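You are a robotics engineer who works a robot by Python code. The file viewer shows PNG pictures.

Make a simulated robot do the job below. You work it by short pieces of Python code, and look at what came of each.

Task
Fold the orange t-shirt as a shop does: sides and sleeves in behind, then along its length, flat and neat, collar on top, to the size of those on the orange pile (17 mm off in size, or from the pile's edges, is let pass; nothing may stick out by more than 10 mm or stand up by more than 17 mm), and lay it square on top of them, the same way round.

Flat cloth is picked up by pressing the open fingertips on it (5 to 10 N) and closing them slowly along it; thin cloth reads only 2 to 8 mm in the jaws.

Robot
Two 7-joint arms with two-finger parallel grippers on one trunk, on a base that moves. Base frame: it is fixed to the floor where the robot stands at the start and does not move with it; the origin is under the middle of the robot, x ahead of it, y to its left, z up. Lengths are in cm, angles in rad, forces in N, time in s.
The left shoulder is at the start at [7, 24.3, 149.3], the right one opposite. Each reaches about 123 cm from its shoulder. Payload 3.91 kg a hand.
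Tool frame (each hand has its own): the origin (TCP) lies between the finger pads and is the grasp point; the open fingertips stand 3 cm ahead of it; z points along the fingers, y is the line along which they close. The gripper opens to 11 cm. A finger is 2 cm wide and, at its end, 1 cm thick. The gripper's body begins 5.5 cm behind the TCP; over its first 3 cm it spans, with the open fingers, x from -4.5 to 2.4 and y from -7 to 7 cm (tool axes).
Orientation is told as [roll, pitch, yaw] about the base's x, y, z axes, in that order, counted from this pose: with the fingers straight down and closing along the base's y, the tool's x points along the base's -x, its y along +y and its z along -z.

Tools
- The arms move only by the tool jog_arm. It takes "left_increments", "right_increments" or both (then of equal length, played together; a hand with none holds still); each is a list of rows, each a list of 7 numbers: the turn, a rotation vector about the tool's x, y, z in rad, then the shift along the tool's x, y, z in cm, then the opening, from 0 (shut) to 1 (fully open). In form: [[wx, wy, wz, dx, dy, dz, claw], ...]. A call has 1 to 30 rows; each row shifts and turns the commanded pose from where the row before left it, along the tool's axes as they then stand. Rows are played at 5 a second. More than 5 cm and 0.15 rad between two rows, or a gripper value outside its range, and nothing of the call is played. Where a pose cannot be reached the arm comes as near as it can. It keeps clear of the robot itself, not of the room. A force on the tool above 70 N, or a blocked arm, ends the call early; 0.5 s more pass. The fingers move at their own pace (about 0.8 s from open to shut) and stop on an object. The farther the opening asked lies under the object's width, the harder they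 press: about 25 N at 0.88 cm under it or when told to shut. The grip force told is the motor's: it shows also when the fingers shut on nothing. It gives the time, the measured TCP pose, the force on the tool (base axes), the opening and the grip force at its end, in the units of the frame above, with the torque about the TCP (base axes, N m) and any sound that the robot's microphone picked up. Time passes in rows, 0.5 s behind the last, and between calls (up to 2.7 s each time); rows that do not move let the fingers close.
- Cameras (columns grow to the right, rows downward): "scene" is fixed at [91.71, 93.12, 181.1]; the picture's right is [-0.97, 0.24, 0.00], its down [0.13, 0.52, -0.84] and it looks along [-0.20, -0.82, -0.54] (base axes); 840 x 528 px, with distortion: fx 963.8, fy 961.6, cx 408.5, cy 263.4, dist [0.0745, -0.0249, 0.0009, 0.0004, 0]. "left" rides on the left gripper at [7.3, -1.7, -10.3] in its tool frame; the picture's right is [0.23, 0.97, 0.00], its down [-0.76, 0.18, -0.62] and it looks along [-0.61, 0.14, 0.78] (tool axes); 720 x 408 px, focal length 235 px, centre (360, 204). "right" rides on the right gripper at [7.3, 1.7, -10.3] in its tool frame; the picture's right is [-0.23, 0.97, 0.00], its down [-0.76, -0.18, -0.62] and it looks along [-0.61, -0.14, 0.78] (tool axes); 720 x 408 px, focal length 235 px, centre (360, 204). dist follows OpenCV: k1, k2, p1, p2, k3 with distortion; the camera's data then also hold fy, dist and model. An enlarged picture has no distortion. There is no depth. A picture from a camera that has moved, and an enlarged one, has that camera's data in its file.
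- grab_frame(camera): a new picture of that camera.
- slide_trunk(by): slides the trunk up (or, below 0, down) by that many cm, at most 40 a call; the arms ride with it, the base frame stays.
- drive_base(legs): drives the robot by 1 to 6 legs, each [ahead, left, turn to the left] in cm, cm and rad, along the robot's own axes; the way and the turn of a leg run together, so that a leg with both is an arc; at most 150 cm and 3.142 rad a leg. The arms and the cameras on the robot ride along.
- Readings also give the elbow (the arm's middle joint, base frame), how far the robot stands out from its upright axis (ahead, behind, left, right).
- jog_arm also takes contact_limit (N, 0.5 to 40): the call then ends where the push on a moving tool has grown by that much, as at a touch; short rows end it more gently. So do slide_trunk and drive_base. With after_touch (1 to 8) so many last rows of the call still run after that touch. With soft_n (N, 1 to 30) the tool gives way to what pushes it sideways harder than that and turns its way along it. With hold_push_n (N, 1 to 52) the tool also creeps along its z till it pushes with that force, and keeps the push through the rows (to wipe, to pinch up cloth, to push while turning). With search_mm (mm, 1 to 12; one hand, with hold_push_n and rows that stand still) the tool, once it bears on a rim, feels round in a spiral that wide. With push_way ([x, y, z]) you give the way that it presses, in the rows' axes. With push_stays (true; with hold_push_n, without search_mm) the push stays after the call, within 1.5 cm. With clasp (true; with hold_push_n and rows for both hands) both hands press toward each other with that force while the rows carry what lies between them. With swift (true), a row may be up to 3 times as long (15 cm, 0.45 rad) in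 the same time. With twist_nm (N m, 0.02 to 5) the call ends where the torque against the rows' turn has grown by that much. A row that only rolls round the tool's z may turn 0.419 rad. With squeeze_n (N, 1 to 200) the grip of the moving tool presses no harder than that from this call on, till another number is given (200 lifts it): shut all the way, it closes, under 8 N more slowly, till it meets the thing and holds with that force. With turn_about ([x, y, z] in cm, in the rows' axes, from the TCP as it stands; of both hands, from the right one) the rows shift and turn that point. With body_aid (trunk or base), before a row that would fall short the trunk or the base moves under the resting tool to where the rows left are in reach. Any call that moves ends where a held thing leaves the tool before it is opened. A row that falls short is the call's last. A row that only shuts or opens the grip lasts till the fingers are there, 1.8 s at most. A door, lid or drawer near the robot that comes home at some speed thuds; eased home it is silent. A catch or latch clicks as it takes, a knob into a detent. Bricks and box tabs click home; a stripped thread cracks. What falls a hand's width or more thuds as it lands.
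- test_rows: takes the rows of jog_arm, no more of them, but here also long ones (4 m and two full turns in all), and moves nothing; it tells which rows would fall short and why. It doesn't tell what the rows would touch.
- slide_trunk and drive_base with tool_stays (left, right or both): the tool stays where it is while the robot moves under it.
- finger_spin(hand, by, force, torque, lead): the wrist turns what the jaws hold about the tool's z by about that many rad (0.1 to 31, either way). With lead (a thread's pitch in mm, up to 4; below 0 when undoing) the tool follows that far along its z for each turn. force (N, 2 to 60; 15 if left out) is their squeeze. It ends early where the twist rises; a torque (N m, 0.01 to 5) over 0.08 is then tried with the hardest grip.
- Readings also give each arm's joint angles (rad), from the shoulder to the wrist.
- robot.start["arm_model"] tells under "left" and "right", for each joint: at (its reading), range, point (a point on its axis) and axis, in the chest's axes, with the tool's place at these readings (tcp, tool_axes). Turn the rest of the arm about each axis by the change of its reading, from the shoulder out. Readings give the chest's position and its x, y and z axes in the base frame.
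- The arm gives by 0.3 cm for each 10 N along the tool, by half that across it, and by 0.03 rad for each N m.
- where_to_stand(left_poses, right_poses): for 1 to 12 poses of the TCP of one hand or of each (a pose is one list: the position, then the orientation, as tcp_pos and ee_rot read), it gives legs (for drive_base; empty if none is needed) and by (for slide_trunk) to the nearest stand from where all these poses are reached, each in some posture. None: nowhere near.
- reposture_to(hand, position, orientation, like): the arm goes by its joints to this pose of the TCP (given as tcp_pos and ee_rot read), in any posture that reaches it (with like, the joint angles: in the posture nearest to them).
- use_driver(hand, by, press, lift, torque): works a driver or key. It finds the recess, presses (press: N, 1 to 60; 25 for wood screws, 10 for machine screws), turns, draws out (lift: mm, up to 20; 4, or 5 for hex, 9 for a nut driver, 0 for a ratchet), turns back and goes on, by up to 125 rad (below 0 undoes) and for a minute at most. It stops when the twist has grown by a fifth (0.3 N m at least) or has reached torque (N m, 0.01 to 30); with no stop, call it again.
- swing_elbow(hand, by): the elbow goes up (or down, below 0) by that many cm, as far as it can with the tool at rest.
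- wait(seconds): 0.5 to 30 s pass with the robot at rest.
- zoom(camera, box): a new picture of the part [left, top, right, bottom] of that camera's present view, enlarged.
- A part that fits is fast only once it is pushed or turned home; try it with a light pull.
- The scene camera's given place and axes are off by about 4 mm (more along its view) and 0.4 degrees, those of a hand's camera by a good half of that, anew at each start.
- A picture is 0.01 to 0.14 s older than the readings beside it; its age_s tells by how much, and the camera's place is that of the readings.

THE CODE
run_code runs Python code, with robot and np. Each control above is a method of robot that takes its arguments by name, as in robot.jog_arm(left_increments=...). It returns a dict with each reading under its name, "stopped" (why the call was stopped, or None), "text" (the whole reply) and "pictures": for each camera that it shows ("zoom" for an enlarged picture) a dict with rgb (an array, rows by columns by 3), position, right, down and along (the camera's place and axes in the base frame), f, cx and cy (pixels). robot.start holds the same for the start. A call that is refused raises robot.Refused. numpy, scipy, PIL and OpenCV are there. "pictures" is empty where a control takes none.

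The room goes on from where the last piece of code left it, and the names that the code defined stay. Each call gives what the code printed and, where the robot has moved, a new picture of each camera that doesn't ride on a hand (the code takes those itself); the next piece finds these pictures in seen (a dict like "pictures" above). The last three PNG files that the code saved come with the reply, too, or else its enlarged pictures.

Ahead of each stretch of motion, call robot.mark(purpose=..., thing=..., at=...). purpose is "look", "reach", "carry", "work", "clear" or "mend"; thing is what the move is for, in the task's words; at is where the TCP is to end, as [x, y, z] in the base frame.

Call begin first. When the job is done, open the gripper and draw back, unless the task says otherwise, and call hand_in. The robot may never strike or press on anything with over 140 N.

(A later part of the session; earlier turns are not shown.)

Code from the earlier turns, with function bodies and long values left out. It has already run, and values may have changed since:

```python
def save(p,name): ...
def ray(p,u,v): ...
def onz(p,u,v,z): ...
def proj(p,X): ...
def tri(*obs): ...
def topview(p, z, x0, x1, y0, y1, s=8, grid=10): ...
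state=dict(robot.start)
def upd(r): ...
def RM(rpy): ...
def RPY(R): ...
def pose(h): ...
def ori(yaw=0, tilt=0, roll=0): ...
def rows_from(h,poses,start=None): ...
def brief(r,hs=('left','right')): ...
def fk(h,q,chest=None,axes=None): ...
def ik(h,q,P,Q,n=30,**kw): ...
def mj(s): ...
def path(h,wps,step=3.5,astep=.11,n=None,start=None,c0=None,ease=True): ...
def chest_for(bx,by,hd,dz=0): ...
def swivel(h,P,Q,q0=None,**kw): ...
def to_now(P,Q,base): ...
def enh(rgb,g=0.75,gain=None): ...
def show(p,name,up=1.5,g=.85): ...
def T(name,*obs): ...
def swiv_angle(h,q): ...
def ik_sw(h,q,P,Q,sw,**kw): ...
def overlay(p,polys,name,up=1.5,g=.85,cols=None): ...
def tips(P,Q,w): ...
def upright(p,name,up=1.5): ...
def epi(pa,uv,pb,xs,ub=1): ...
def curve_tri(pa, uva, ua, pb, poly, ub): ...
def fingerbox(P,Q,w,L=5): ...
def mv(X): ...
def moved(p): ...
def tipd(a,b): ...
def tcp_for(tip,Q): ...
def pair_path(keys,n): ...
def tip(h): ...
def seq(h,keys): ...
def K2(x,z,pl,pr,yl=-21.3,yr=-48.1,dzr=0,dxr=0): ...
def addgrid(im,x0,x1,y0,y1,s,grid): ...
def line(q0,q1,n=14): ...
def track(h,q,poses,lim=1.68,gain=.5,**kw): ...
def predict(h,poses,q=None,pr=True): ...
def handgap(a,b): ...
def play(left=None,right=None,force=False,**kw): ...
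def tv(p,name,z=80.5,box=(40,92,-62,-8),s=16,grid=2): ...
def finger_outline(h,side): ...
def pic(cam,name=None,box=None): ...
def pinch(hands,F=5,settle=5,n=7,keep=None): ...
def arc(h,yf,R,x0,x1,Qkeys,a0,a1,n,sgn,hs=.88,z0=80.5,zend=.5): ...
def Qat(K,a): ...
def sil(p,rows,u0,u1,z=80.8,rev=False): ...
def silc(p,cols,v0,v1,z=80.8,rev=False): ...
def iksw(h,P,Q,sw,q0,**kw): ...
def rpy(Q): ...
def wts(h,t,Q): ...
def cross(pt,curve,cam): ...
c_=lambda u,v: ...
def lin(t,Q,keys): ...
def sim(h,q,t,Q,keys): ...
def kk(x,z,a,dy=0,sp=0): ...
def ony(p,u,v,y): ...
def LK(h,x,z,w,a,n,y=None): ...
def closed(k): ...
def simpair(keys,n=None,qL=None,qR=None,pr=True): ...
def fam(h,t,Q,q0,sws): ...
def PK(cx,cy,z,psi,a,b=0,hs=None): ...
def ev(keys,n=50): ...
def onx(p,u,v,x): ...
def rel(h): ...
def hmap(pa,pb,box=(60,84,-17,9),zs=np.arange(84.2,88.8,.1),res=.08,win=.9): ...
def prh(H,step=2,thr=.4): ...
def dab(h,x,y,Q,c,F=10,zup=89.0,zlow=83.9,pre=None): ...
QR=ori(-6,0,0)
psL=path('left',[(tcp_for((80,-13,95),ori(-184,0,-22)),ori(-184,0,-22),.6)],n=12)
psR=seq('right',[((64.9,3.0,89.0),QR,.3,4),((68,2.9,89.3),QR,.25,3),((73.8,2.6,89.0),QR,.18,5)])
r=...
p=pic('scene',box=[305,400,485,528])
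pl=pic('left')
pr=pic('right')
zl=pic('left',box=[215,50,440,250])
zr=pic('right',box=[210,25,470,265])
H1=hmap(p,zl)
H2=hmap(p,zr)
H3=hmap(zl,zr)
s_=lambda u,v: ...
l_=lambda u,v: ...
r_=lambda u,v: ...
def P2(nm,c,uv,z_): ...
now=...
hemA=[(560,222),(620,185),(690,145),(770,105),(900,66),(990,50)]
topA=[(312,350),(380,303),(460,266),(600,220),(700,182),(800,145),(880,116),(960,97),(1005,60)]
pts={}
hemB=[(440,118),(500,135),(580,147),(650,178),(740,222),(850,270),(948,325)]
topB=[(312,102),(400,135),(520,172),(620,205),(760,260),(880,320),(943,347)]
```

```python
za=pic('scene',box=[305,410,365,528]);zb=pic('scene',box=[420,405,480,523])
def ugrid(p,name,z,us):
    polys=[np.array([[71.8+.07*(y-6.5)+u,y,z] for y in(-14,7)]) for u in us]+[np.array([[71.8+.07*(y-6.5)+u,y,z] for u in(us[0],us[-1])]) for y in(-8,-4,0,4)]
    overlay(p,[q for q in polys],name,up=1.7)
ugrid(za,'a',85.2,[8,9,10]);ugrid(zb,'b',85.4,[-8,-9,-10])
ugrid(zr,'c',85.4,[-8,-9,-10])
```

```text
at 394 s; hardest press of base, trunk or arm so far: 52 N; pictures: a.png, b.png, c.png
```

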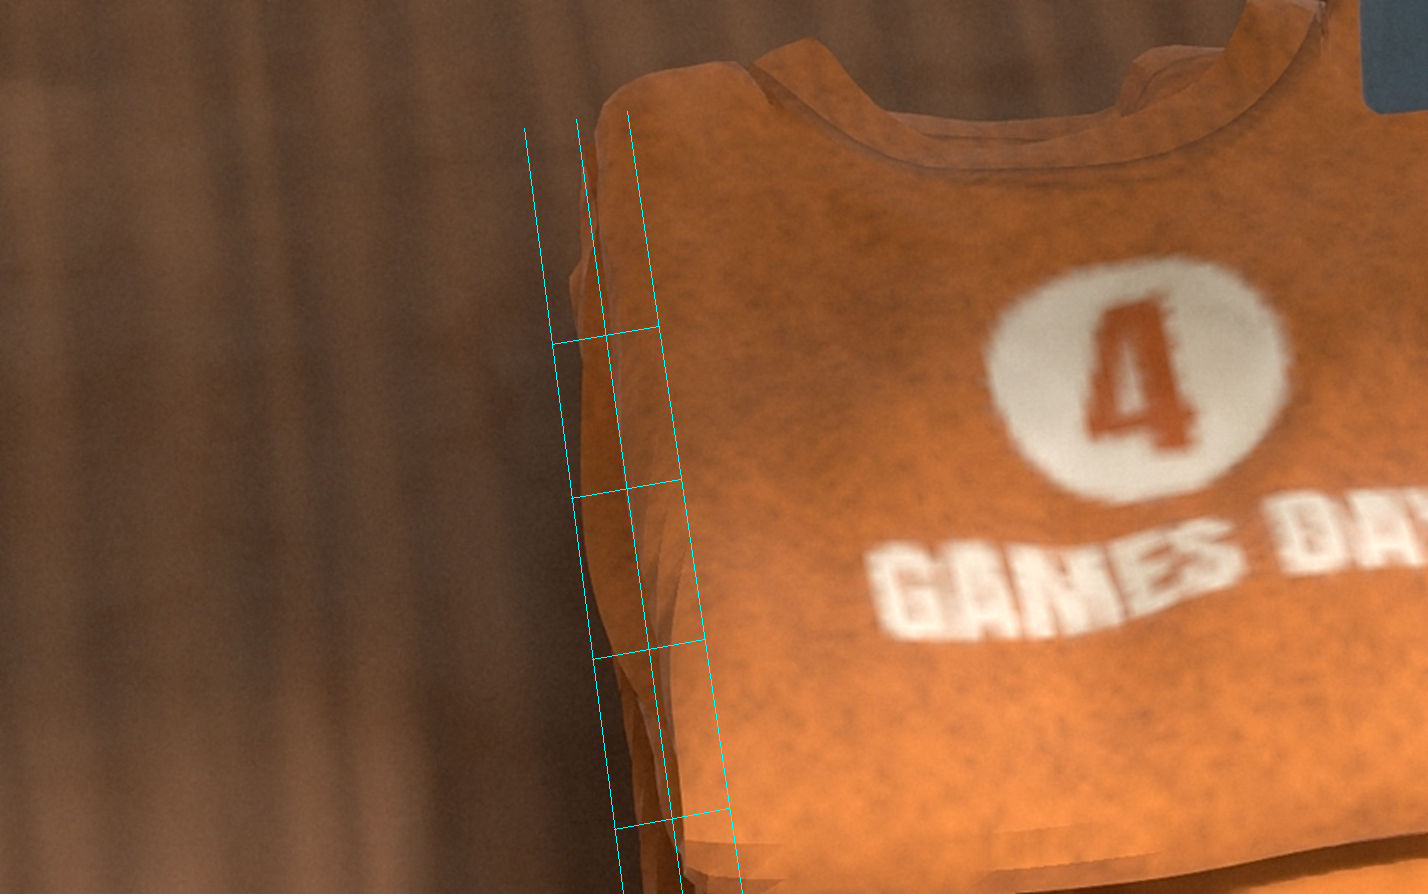

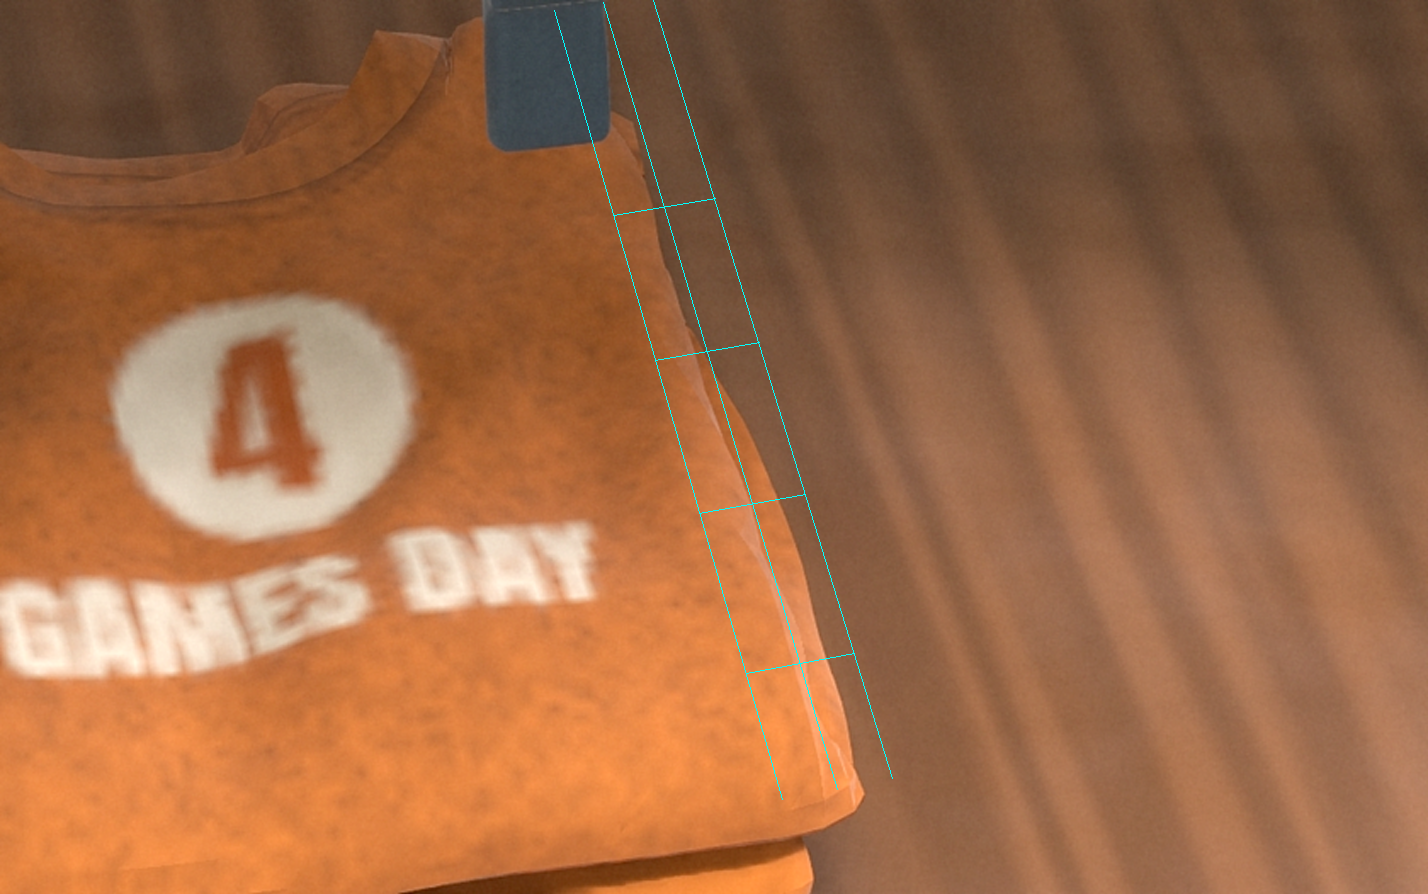

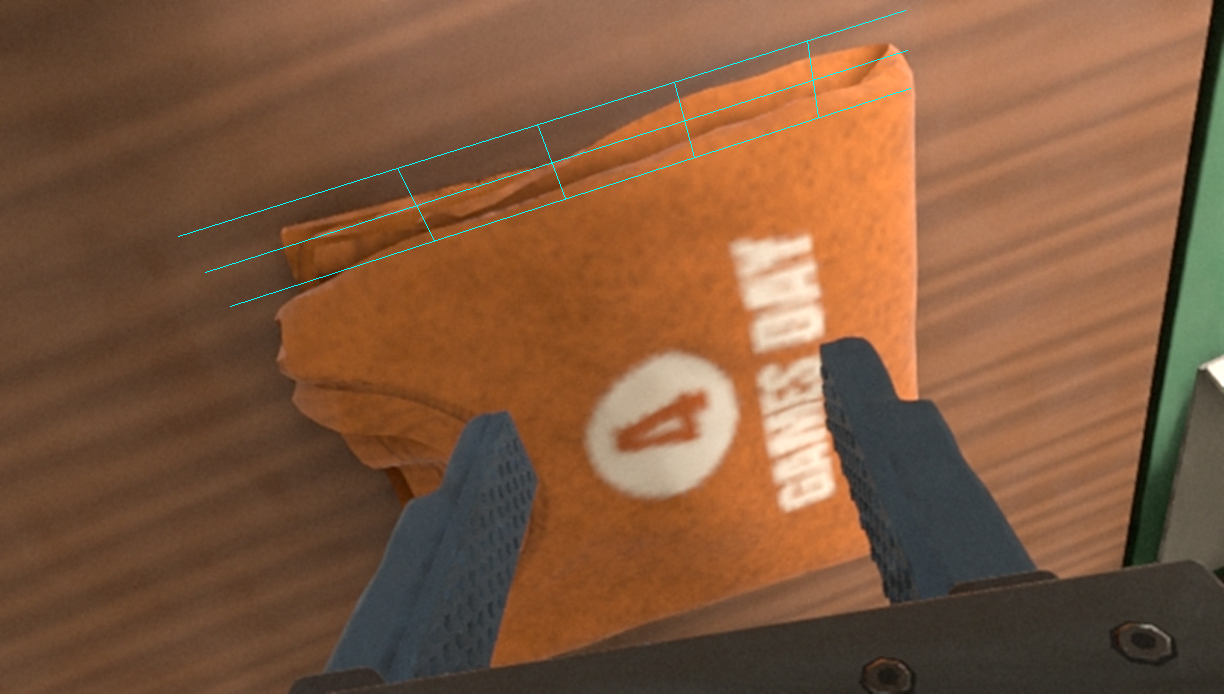

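```python
def UY(u,y,z): return (71.8+.07*(y-6.5)+u,y-.07*u*0,z)
QL=ori(-184,0,0);QR=ori(-4,0,0);c=.22
psL=seq('left',[(UY(12.2,-3.2,88.5),QL,c,8),(UY(12.0,-3.2,84.1),QL,c,4),(None,None,c,1),(UY(9.8,-3.2,84.1),QL,c,6),(None,None,c,2),(UY(12.0,-3.2,84.3),QL,c,3),(UY(12.5,-4.5,89),QL,.4,3)])
psR=seq('right',[(UY(-11.9,1.7,88.5),QR,c,8),(UY(-11.7,1.7,84.1),QR,c,4),(None,None,c,1),(UY(-9.7,1.7,84.1),QR,c,6),(None,None,c,2),(UY(-11.7,1.7,84.3),QR,c,3),(UY(-11.9,0.5,89),QR,.4,3)])
robot.mark(purpose='work',thing='square up the sides of the folded t-shirt',at=[float(v) for v in psR[18][0]])
r=play(left=psL[:21],right=psR[:21])
print(tip('left'),tip('right'))
zl=pic('left',box=[240,80,520,260]);zr=pic('right',box=[200,80,480,260]);show(zl,'l',1.5);show(zr,'r',1.5)
```

```text
left OK elbow ymin 24 xmax 86 zmin 135 end [ 83.  37. 135.] wrist ymin -19 hand ymin -23.0 body zmin 92.6 q6 -1.40 q [ 1.27  0.81 -2.05  1.81  1.12 -0.98 -1.5 ]
right OK elbow ymin -40 xmax 29 zmin 102 end [ 29. -36. 102.] wrist ymin -8 hand ymin -13.4 body zmin 92.6 q6 -1.81 q [ 0.48  0.16 -1.34  1.78  0.51 -1.72  0.96]
t 398.4 stopped: None
  left p [80.9, -3.24, 87.17] rot [-0.003, 0.0, 3.072] F [-0.3, -0.5, -0.1] w 2.47 gf 0.0 elb [82.5, 37.5, 135.8] q [1.264, 0.817, -2.042, 1.833, 1.11, -0.988, -1.494]
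  right p [61.67, 1.65, 87.1] rot [-0.004, 0.004, -0.066] F [-1.5, 0.7, 0.4] w 2.4 gf 0.1 elb [27.9, -35.5, 101.4] q [0.463, 0.154, -1.33, 1.791, 0.485, -1.74, 0.949]
  base [13.9, 5.18, -0.508] chest [15.36, 5.05, 149.26] out [71.0, 27.0, 71.0, 36.0]
[80.90062583 -3.2310218  84.1700135 ] [61.65723483  1.63881758 84.100048  ]
at 399 s; hardest press of base, trunk or arm so far: 52 N; pictures: scene, l.png, r.png
```

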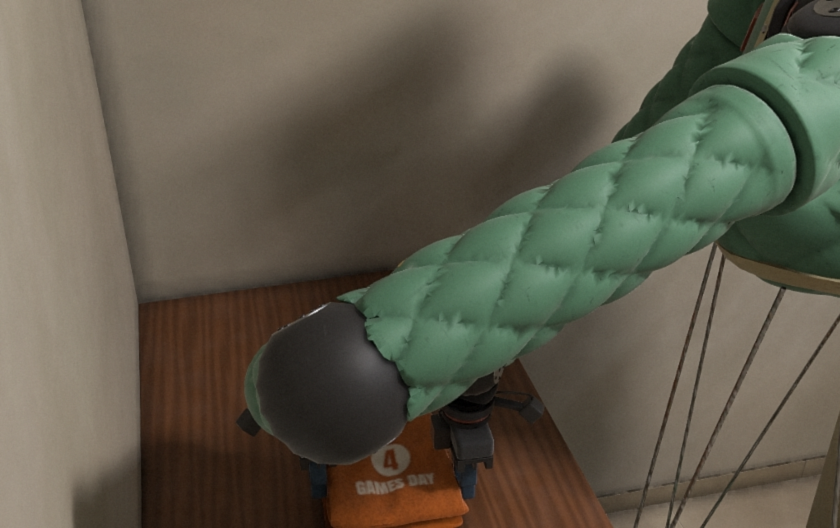

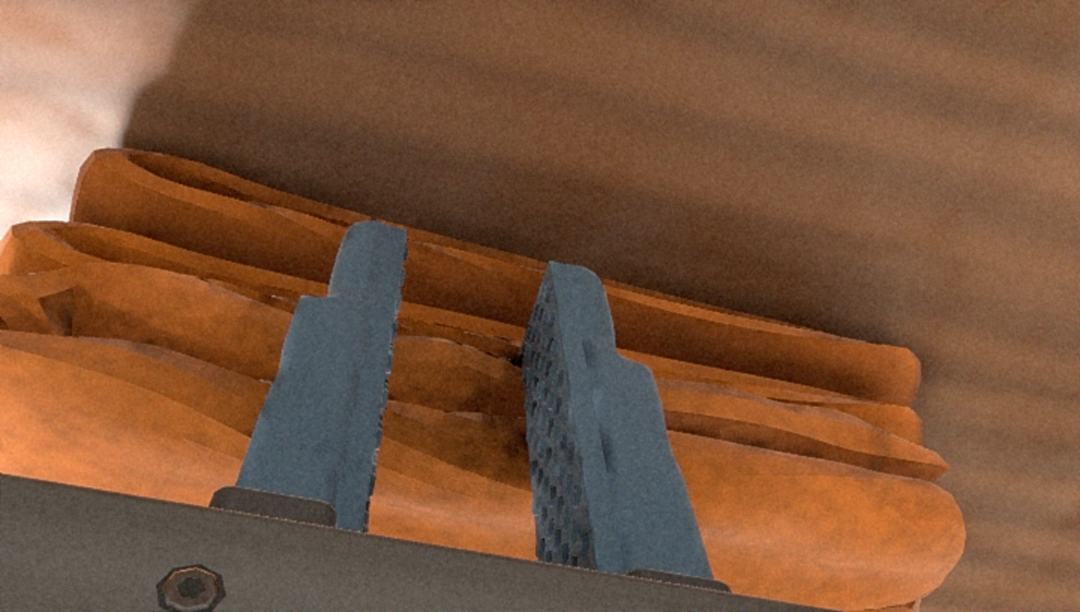

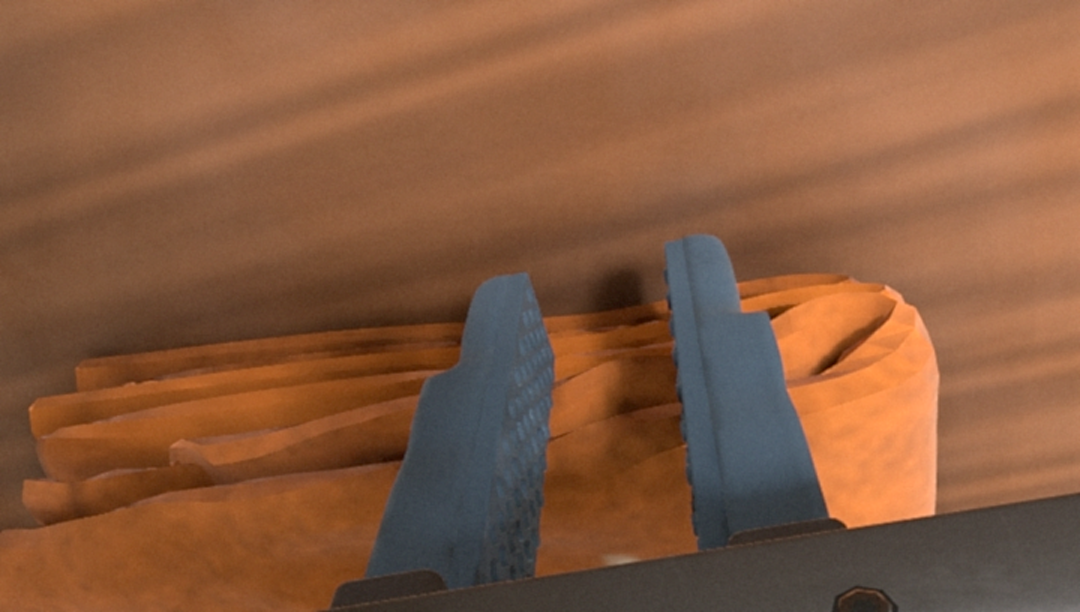

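```python
psL=seq('left',[(UY(11.6,-3.2,84.4),QL,c,3),(UY(12.3,-4.5,88.5),QL,.3,3),((83,-9,94),ori(-184,0,-12),.7,4),((83,-13,99),ori(-184,0,-22),1,5)])
psR=seq('right',[(UY(-11.5,1.7,84.4),QR,c,3),(UY(-11.9,1,88.5),QR,.3,3),((61,-1,94),ori(-4,0,14),.7,4),((62,-3,98),ori(-4,0,24),1,5)])
robot.mark(purpose='clear',thing='folded orange t-shirt on the pile',at=[float(v) for v in psR[-1][0]])
r=play(left=psL,right=psR)
p=pic('scene',box=[305,400,485,528]); 
def ug(p,name,z,up=1.6):
    polys=[np.array([[71.8+.07*(y-6.5)+u,y,z] for y in(-14,7)]) for u in(-10,-9,9,10)]
    overlay(p,polys,name,up=up)
ug(p,'z',85.3,1.5)
pl=pic('left');show(pl,'l');pr=pic('right');show(pr,'r')
```

```text
left OK elbow ymin 23 xmax 86 zmin 135 end [ 86.  23. 143.] wrist ymin -21 hand ymin -24.7 body zmin 92.7 q6 -1.48 q [ 1.47  0.55 -2.01  1.72  1.43 -1.48 -1.48]
right OK elbow ymin -42 xmax 28 zmin 101 end [ 24. -42. 103.] wrist ymin -12 hand ymin -15.2 body zmin 92.7 q6 -1.80 q [ 0.44  0.29 -1.05  2.03  0.87 -1.64  0.85]
t 402.1 stopped: None
  left p [82.96, -14.04, 101.81] rot [-0.382, 0.0, 3.072] F [-0.4, 0.0, -0.3] w 10.97 gf 0.0 elb [85.9, 23.4, 143.3] q [1.478, 0.572, -2.016, 1.758, 1.419, -1.482, -1.466]
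  right p [61.93, -4.21, 100.8] rot [0.415, -0.002, -0.073] F [-0.7, 0.6, -0.2] w 10.99 gf 0.0 elb [23.6, -41.0, 102.0] q [0.428, 0.276, -1.045, 2.042, 0.834, -1.663, 0.86]
  base [13.9, 5.18, -0.508] chest [15.38, 4.72, 149.24] out [80.0, 27.0, 60.0, 44.0]
at 402 s; hardest press of base, trunk or arm so far: 52 N; pictures: scene, z.png, l.png, r.png
```

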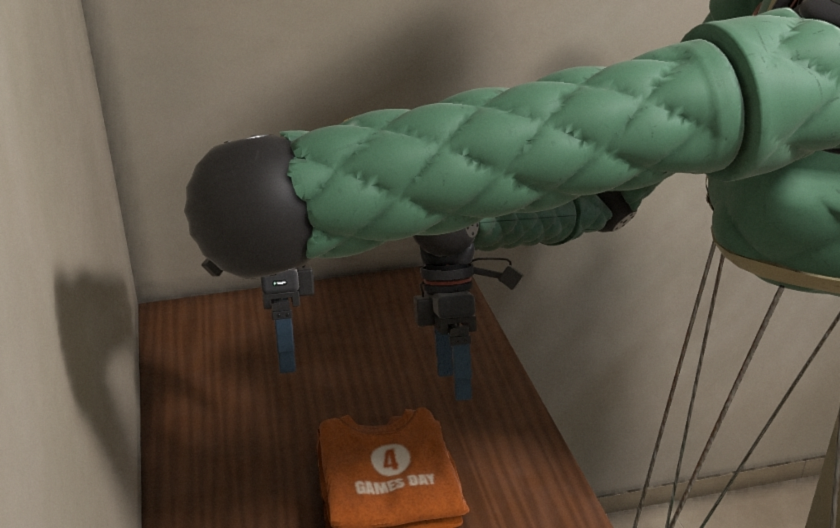

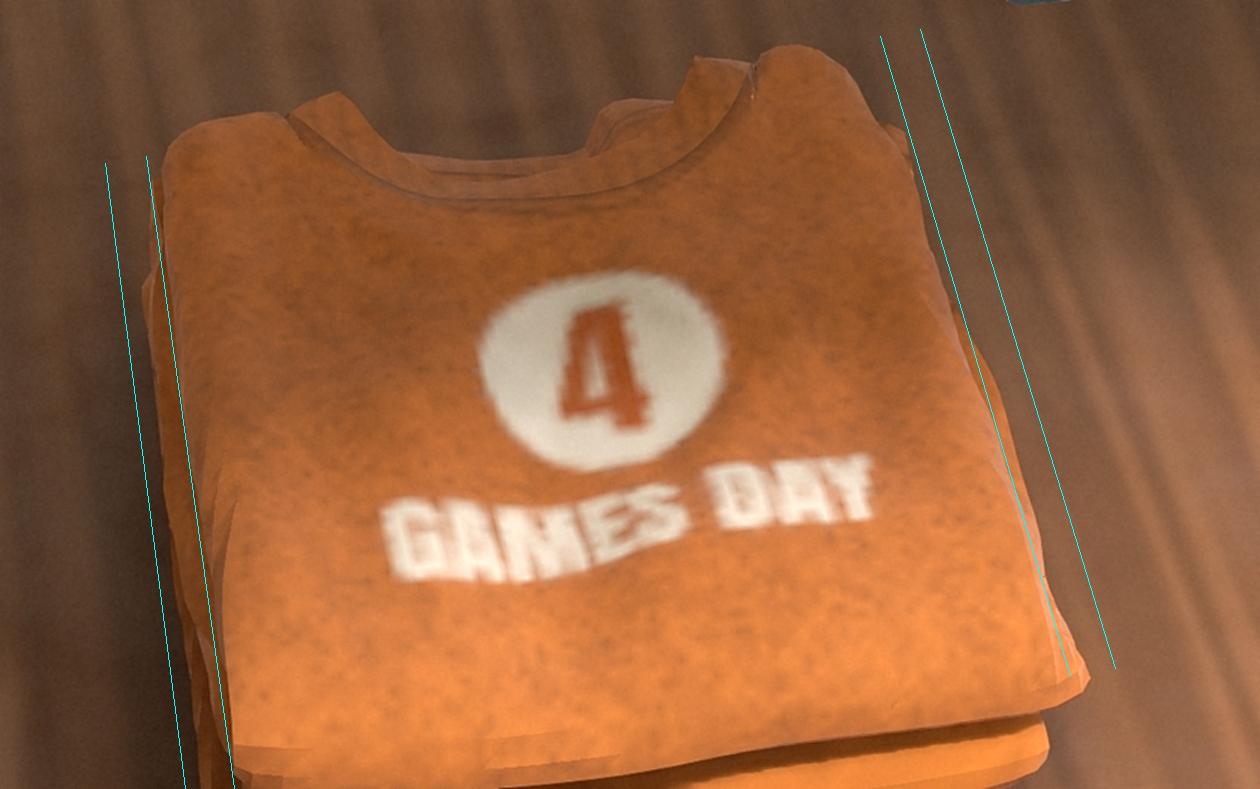

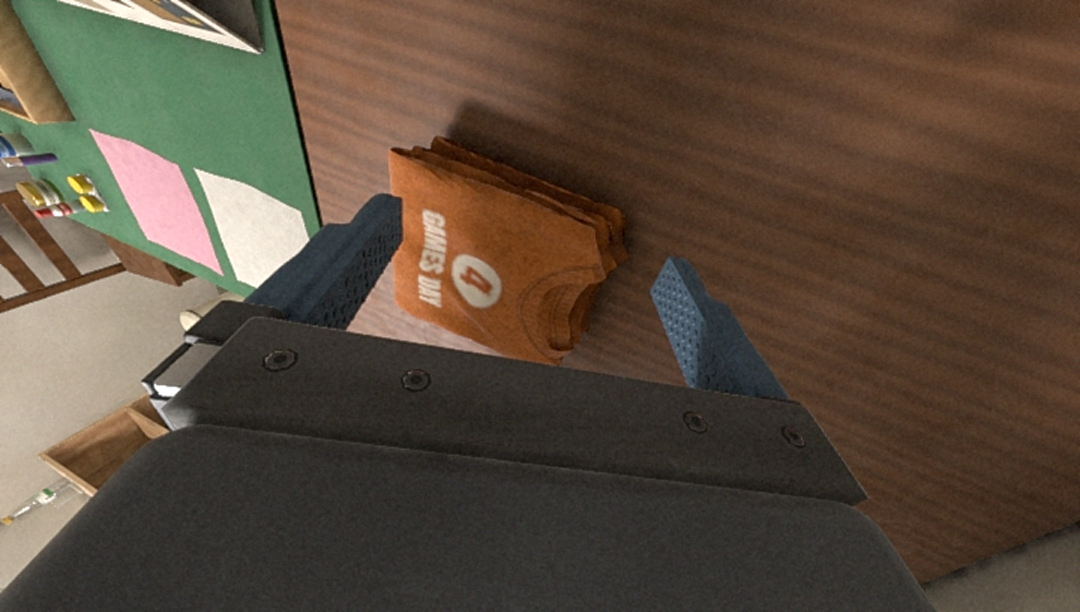

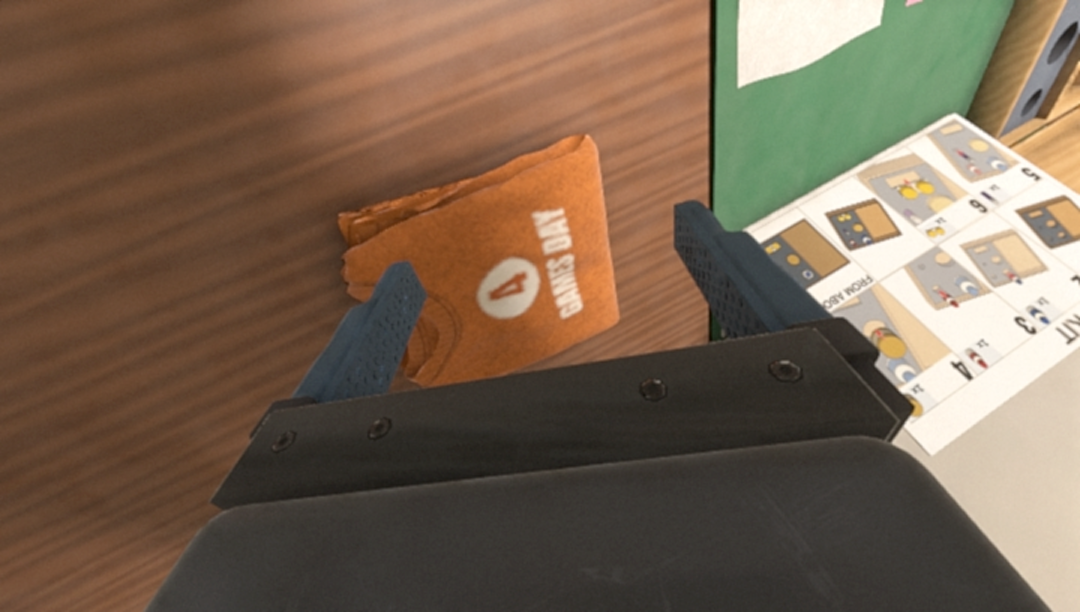

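```python
zl=pic('left',box=[245,80,435,250]);zr=pic('right',box=[215,80,425,265]);show(zl,'l',1.9);show(zr,'r',1.9)
H1=hmap(p,zl);H2=hmap(p,zr)
xs,ys=H1[:2]
agree=(np.abs(H1[2]-H2[2])<.35)&(H1[3]>.35)&(H2[3]>.35);Zm=(H1[2]+H2[2])/2
prh(H1,thr=.45);prh(H2,thr=.45)
print('agreeing cells',agree.mean().round(2),'z percentiles',np.percentile(Zm[agree],[5,50,95,99.5]).round(2))
zc=pic('left',box=[345,165,415,250]);show(zc,'c',1.8)
```

```text
x\y     6     4     2     0    -2    -4    -6    -8   -10   -12   -14
   80     .  86.6  88.6  85.4  85.1  85.0  87.4     .     .     .     .
   78     .     .  86.8  86.8  86.8  86.7  86.5  86.4  86.3  86.3     .
   76     .  87.9  86.7  86.7  86.9     .  86.5  86.4  86.3  86.3     .
   74  84.4  87.8  86.3  86.2  86.4  86.6  86.5  86.5  86.5  86.7     .
   72  84.4     .     .  86.2  86.2  86.3  86.6  86.8  86.9     .     .
   70     .     .  86.9  86.3  86.2  86.4  86.7  86.8     .  84.4     .
   68     .  87.0     .  86.5  86.4  86.5  86.9  86.7  86.6  84.4     .
   66  86.2     .  86.5  86.4     .     .     .  86.6  86.6  85.3     .
   64     .  87.5  87.4  86.7  86.9     .  86.7     .     .     .     .
   62     .  87.3     .     .     .     .     .     .     .  84.2     .
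  x\y     6     4     2     0    -2    -4    -6    -8   -10   -12   -14
   80     .  86.8  87.1  86.1     .     .     .     .     .  84.2     .
   78     .     .  86.9  86.9     .     .     .  86.3     .     .     .
   76     .     .  86.6  86.7     .     .  86.4     .     .  86.2  84.7
   74  84.8  88.7  86.2  86.3     .  86.9  86.7     .  86.2  86.1     .
   72  84.8     .  88.3  86.0  86.1  86.6  86.3  86.6  86.6     .     .
   70  84.9     .     .     .  86.1  86.7  86.5  86.5     .     .     .
   68     .     .  86.8     .  87.0  87.0     .     .     .     .     .
   66  85.0     .     .     .  86.6     .     .     .     .     .     .
   64     .  85.1     .  87.2  86.7  86.5     .     .     .     .     .
   62     .  84.9  85.0  85.1     .  84.5  86.6  86.6  86.2  86.0     .
agreeing cells 0.25 z percentiles [86.1  86.65 87.15 88.35]
at 402 s; hardest press of base, trunk or arm so far: 52 N; pictures: l.png, r.png, c.png
```

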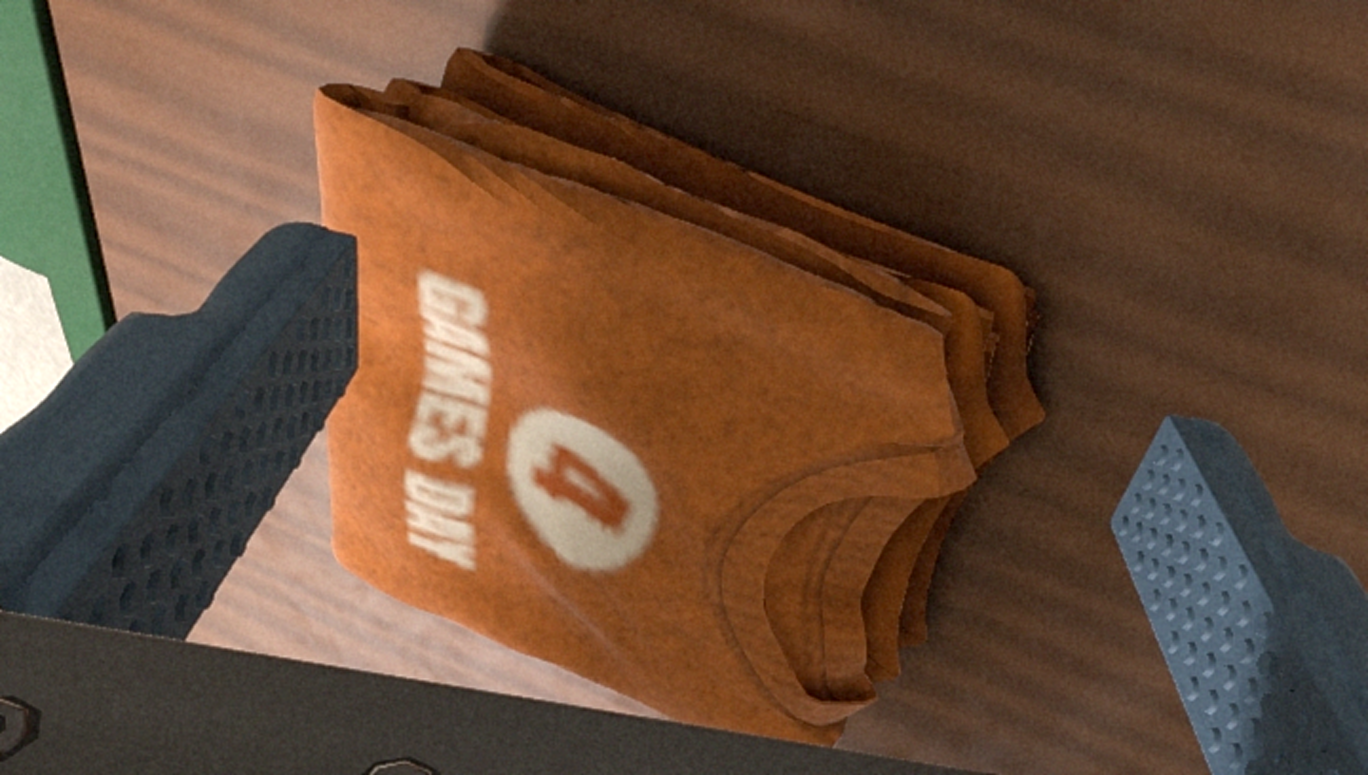

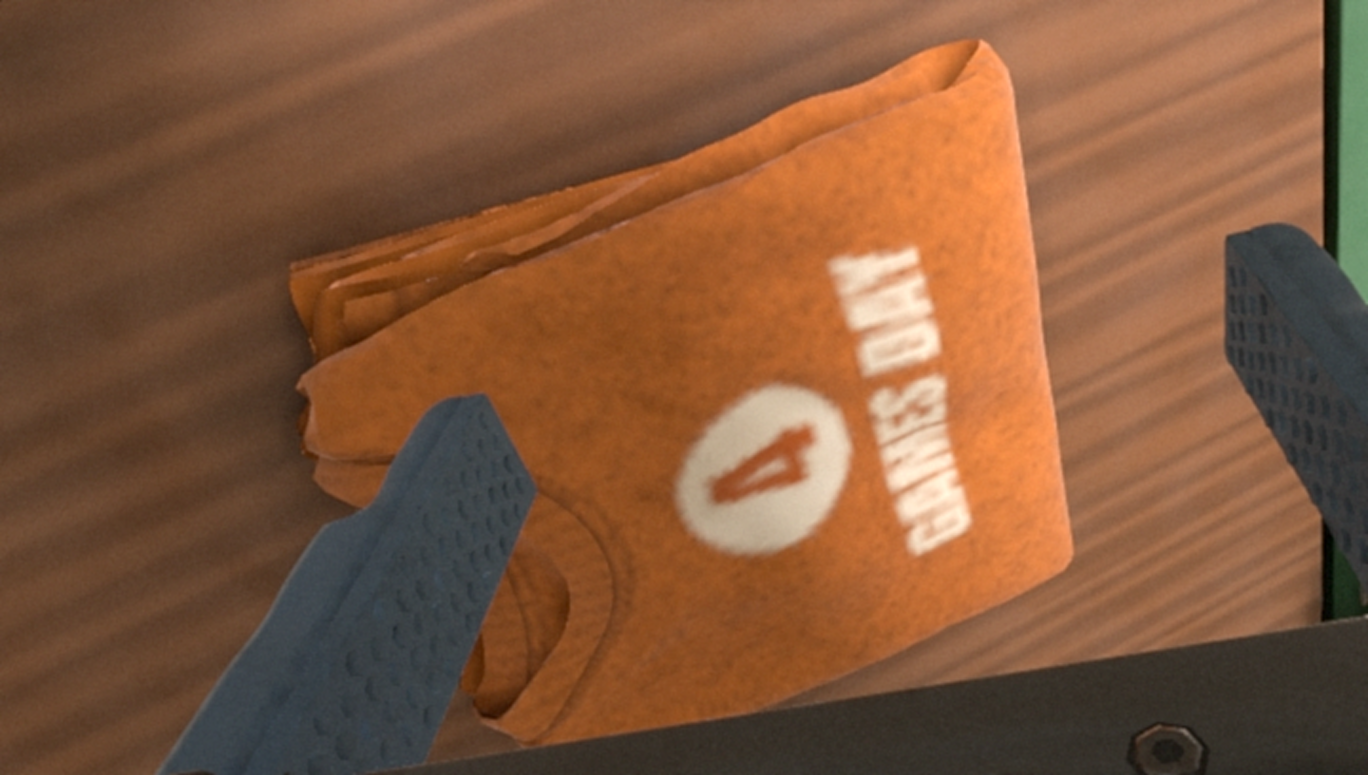

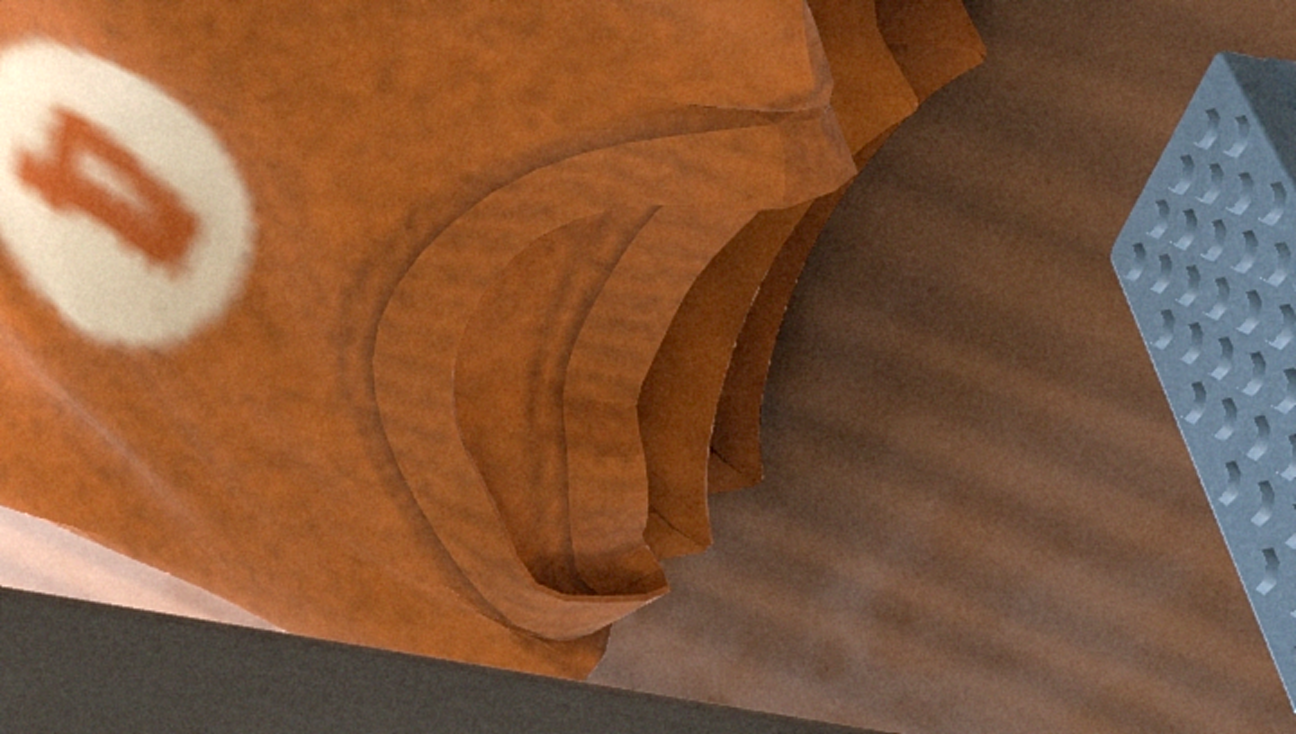

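```python
s_=lambda u,v:(p,u/1.5,v/1.5);l_=lambda u,v:(zl,u/1.9,v/1.9);r_=lambda u,v:(zr,u/1.9,v/1.9)
T('Y top',s_(873,456),l_(474,568),r_(830,260));T('Y bot',s_(872,518),l_(409,542),r_(917,249));T('D top',s_(705,466),l_(472,482),r_(863,368));T('D bot',s_(722,529),l_(406,470),r_(940,352))
T('G top',s_(383,510),l_(483,290),r_(911,555));T('G bot',s_(397,578),l_(421,272),r_(970,525));T('4',s_(603,370),l_(580,488),r_(765,467))
T('far fold',s_(235,745),l_(319,90),r_(1070,560));T('near fold',s_(1089,680),r_(978,42));T('near fold top',s_(1052,660),l_(337,557),r_(1008,80))
T('collar near',s_(696,57),l_(876,700));T('collar far',s_(338,93),l_(974,478));T('near shoulder',s_(800,45),r_(300,388))
# finer, narrow-range height map
zs=np.arange(85.6,87.9,.08)
for nm,q in(('L',zl),('R',zr)):
    H=hmap(p,q,zs=zs,win=1.2);xs,ys,Z,C=H;print(nm)
    for x in(68,67,66,65,64):
        i=np.abs(xs-x).argmin();print(x,' '.join('%.1f(%.1f)'%(Z[i,j],C[i,j]) for j in[np.abs(ys-y).argmin() for y in(5,4,3,2,1,0,-1,-2,-4)]))
```

```text
Y top [65.7  0.6 86.3] [0.25 0.16 0.25]
Y bot [66.3  2.8 86.8] [0.21 0.11 0.23]
D top [69.4  0.4 86.5] [0.19 0.31 0.2 ]
D bot [69.6  2.6 87.1] [0.16 0.14 0.22]
G top [76.5 -0.1 86.6] [0.17 0.23 0.27]
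G bot [76.5  2.  86.7] [0.09 0.11 0.16]
4 [70.8 -3.4 86.4] [0.13 0.15 0.2 ]
far fold [80.7  5.5 86.4] [0.16 0.09 0.18]
near fold [62.5  6.8 84.9] [0.2 0.2]
near fold top [63.4  6.9 85.9] [0.21 0.05 0.23]
collar near [ 66.  -14.2  85.3] [0.12 0.12]
collar far [ 74.8 -15.   85.2] [0.31 0.31]
near shoulder [ 63.3 -13.2  85.9] [0.33 0.33]
L
68 86.9(0.3) 87.0(0.4) 87.0(0.5) 86.8(0.4) 86.6(0.5) 86.5(0.6) 86.4(0.7) 86.4(0.7) 86.5(0.6)
67 86.8(0.3) 86.9(0.4) 86.8(0.4) 86.6(0.4) 86.5(0.6) 86.5(0.6) 86.5(0.5) 86.4(0.5) 86.3(0.5)
66 86.2(0.3) 86.8(0.3) 86.7(0.4) 86.5(0.5) 86.5(0.6) 86.5(0.6) 86.4(0.4) 86.3(0.3) 86.2(0.3)
65 86.2(0.2) 86.7(0.2) 86.7(0.4) 86.4(0.5) 86.4(0.6) 86.5(0.5) 86.6(0.4) 86.7(0.3) 86.2(0.2)
64 87.5(0.3) 87.5(0.4) 87.4(0.4) 87.4(0.4) 86.7(0.4) 86.7(0.4) 86.7(0.5) 86.9(0.4) 86.9(0.3)
R
68 86.6(0.1) 86.7(0.3) 86.8(0.5) 86.8(0.4) 86.8(0.3) 86.4(0.3) 86.4(0.3) 86.7(0.4) 87.0(0.6)
67 86.6(0.2) 86.7(0.3) 86.8(0.5) 86.8(0.4) 86.7(0.2) 86.3(0.3) 86.4(0.4) 86.6(0.4) 86.9(0.4)
66 86.6(0.2) 86.7(0.3) 86.8(0.4) 86.9(0.4) 86.6(0.3) 86.4(0.4) 86.5(0.5) 86.6(0.5) 86.6(0.3)
65 86.6(0.2) 86.6(0.3) 86.6(0.3) 87.0(0.4) 87.2(0.4) 86.6(0.4) 86.6(0.5) 86.6(0.5) 86.6(0.3)
64 86.6(0.2) 86.6(0.2) 87.0(0.2) 87.1(0.3) 87.3(0.4) 87.2(0.5) 86.7(0.5) 86.6(0.5) 86.6(0.4)
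at 402 s; hardest press of base, trunk or arm so far: 52 N; pictures: none, as the robot has not moved
```

Request:
hand_in()

```text
Handed in.
```

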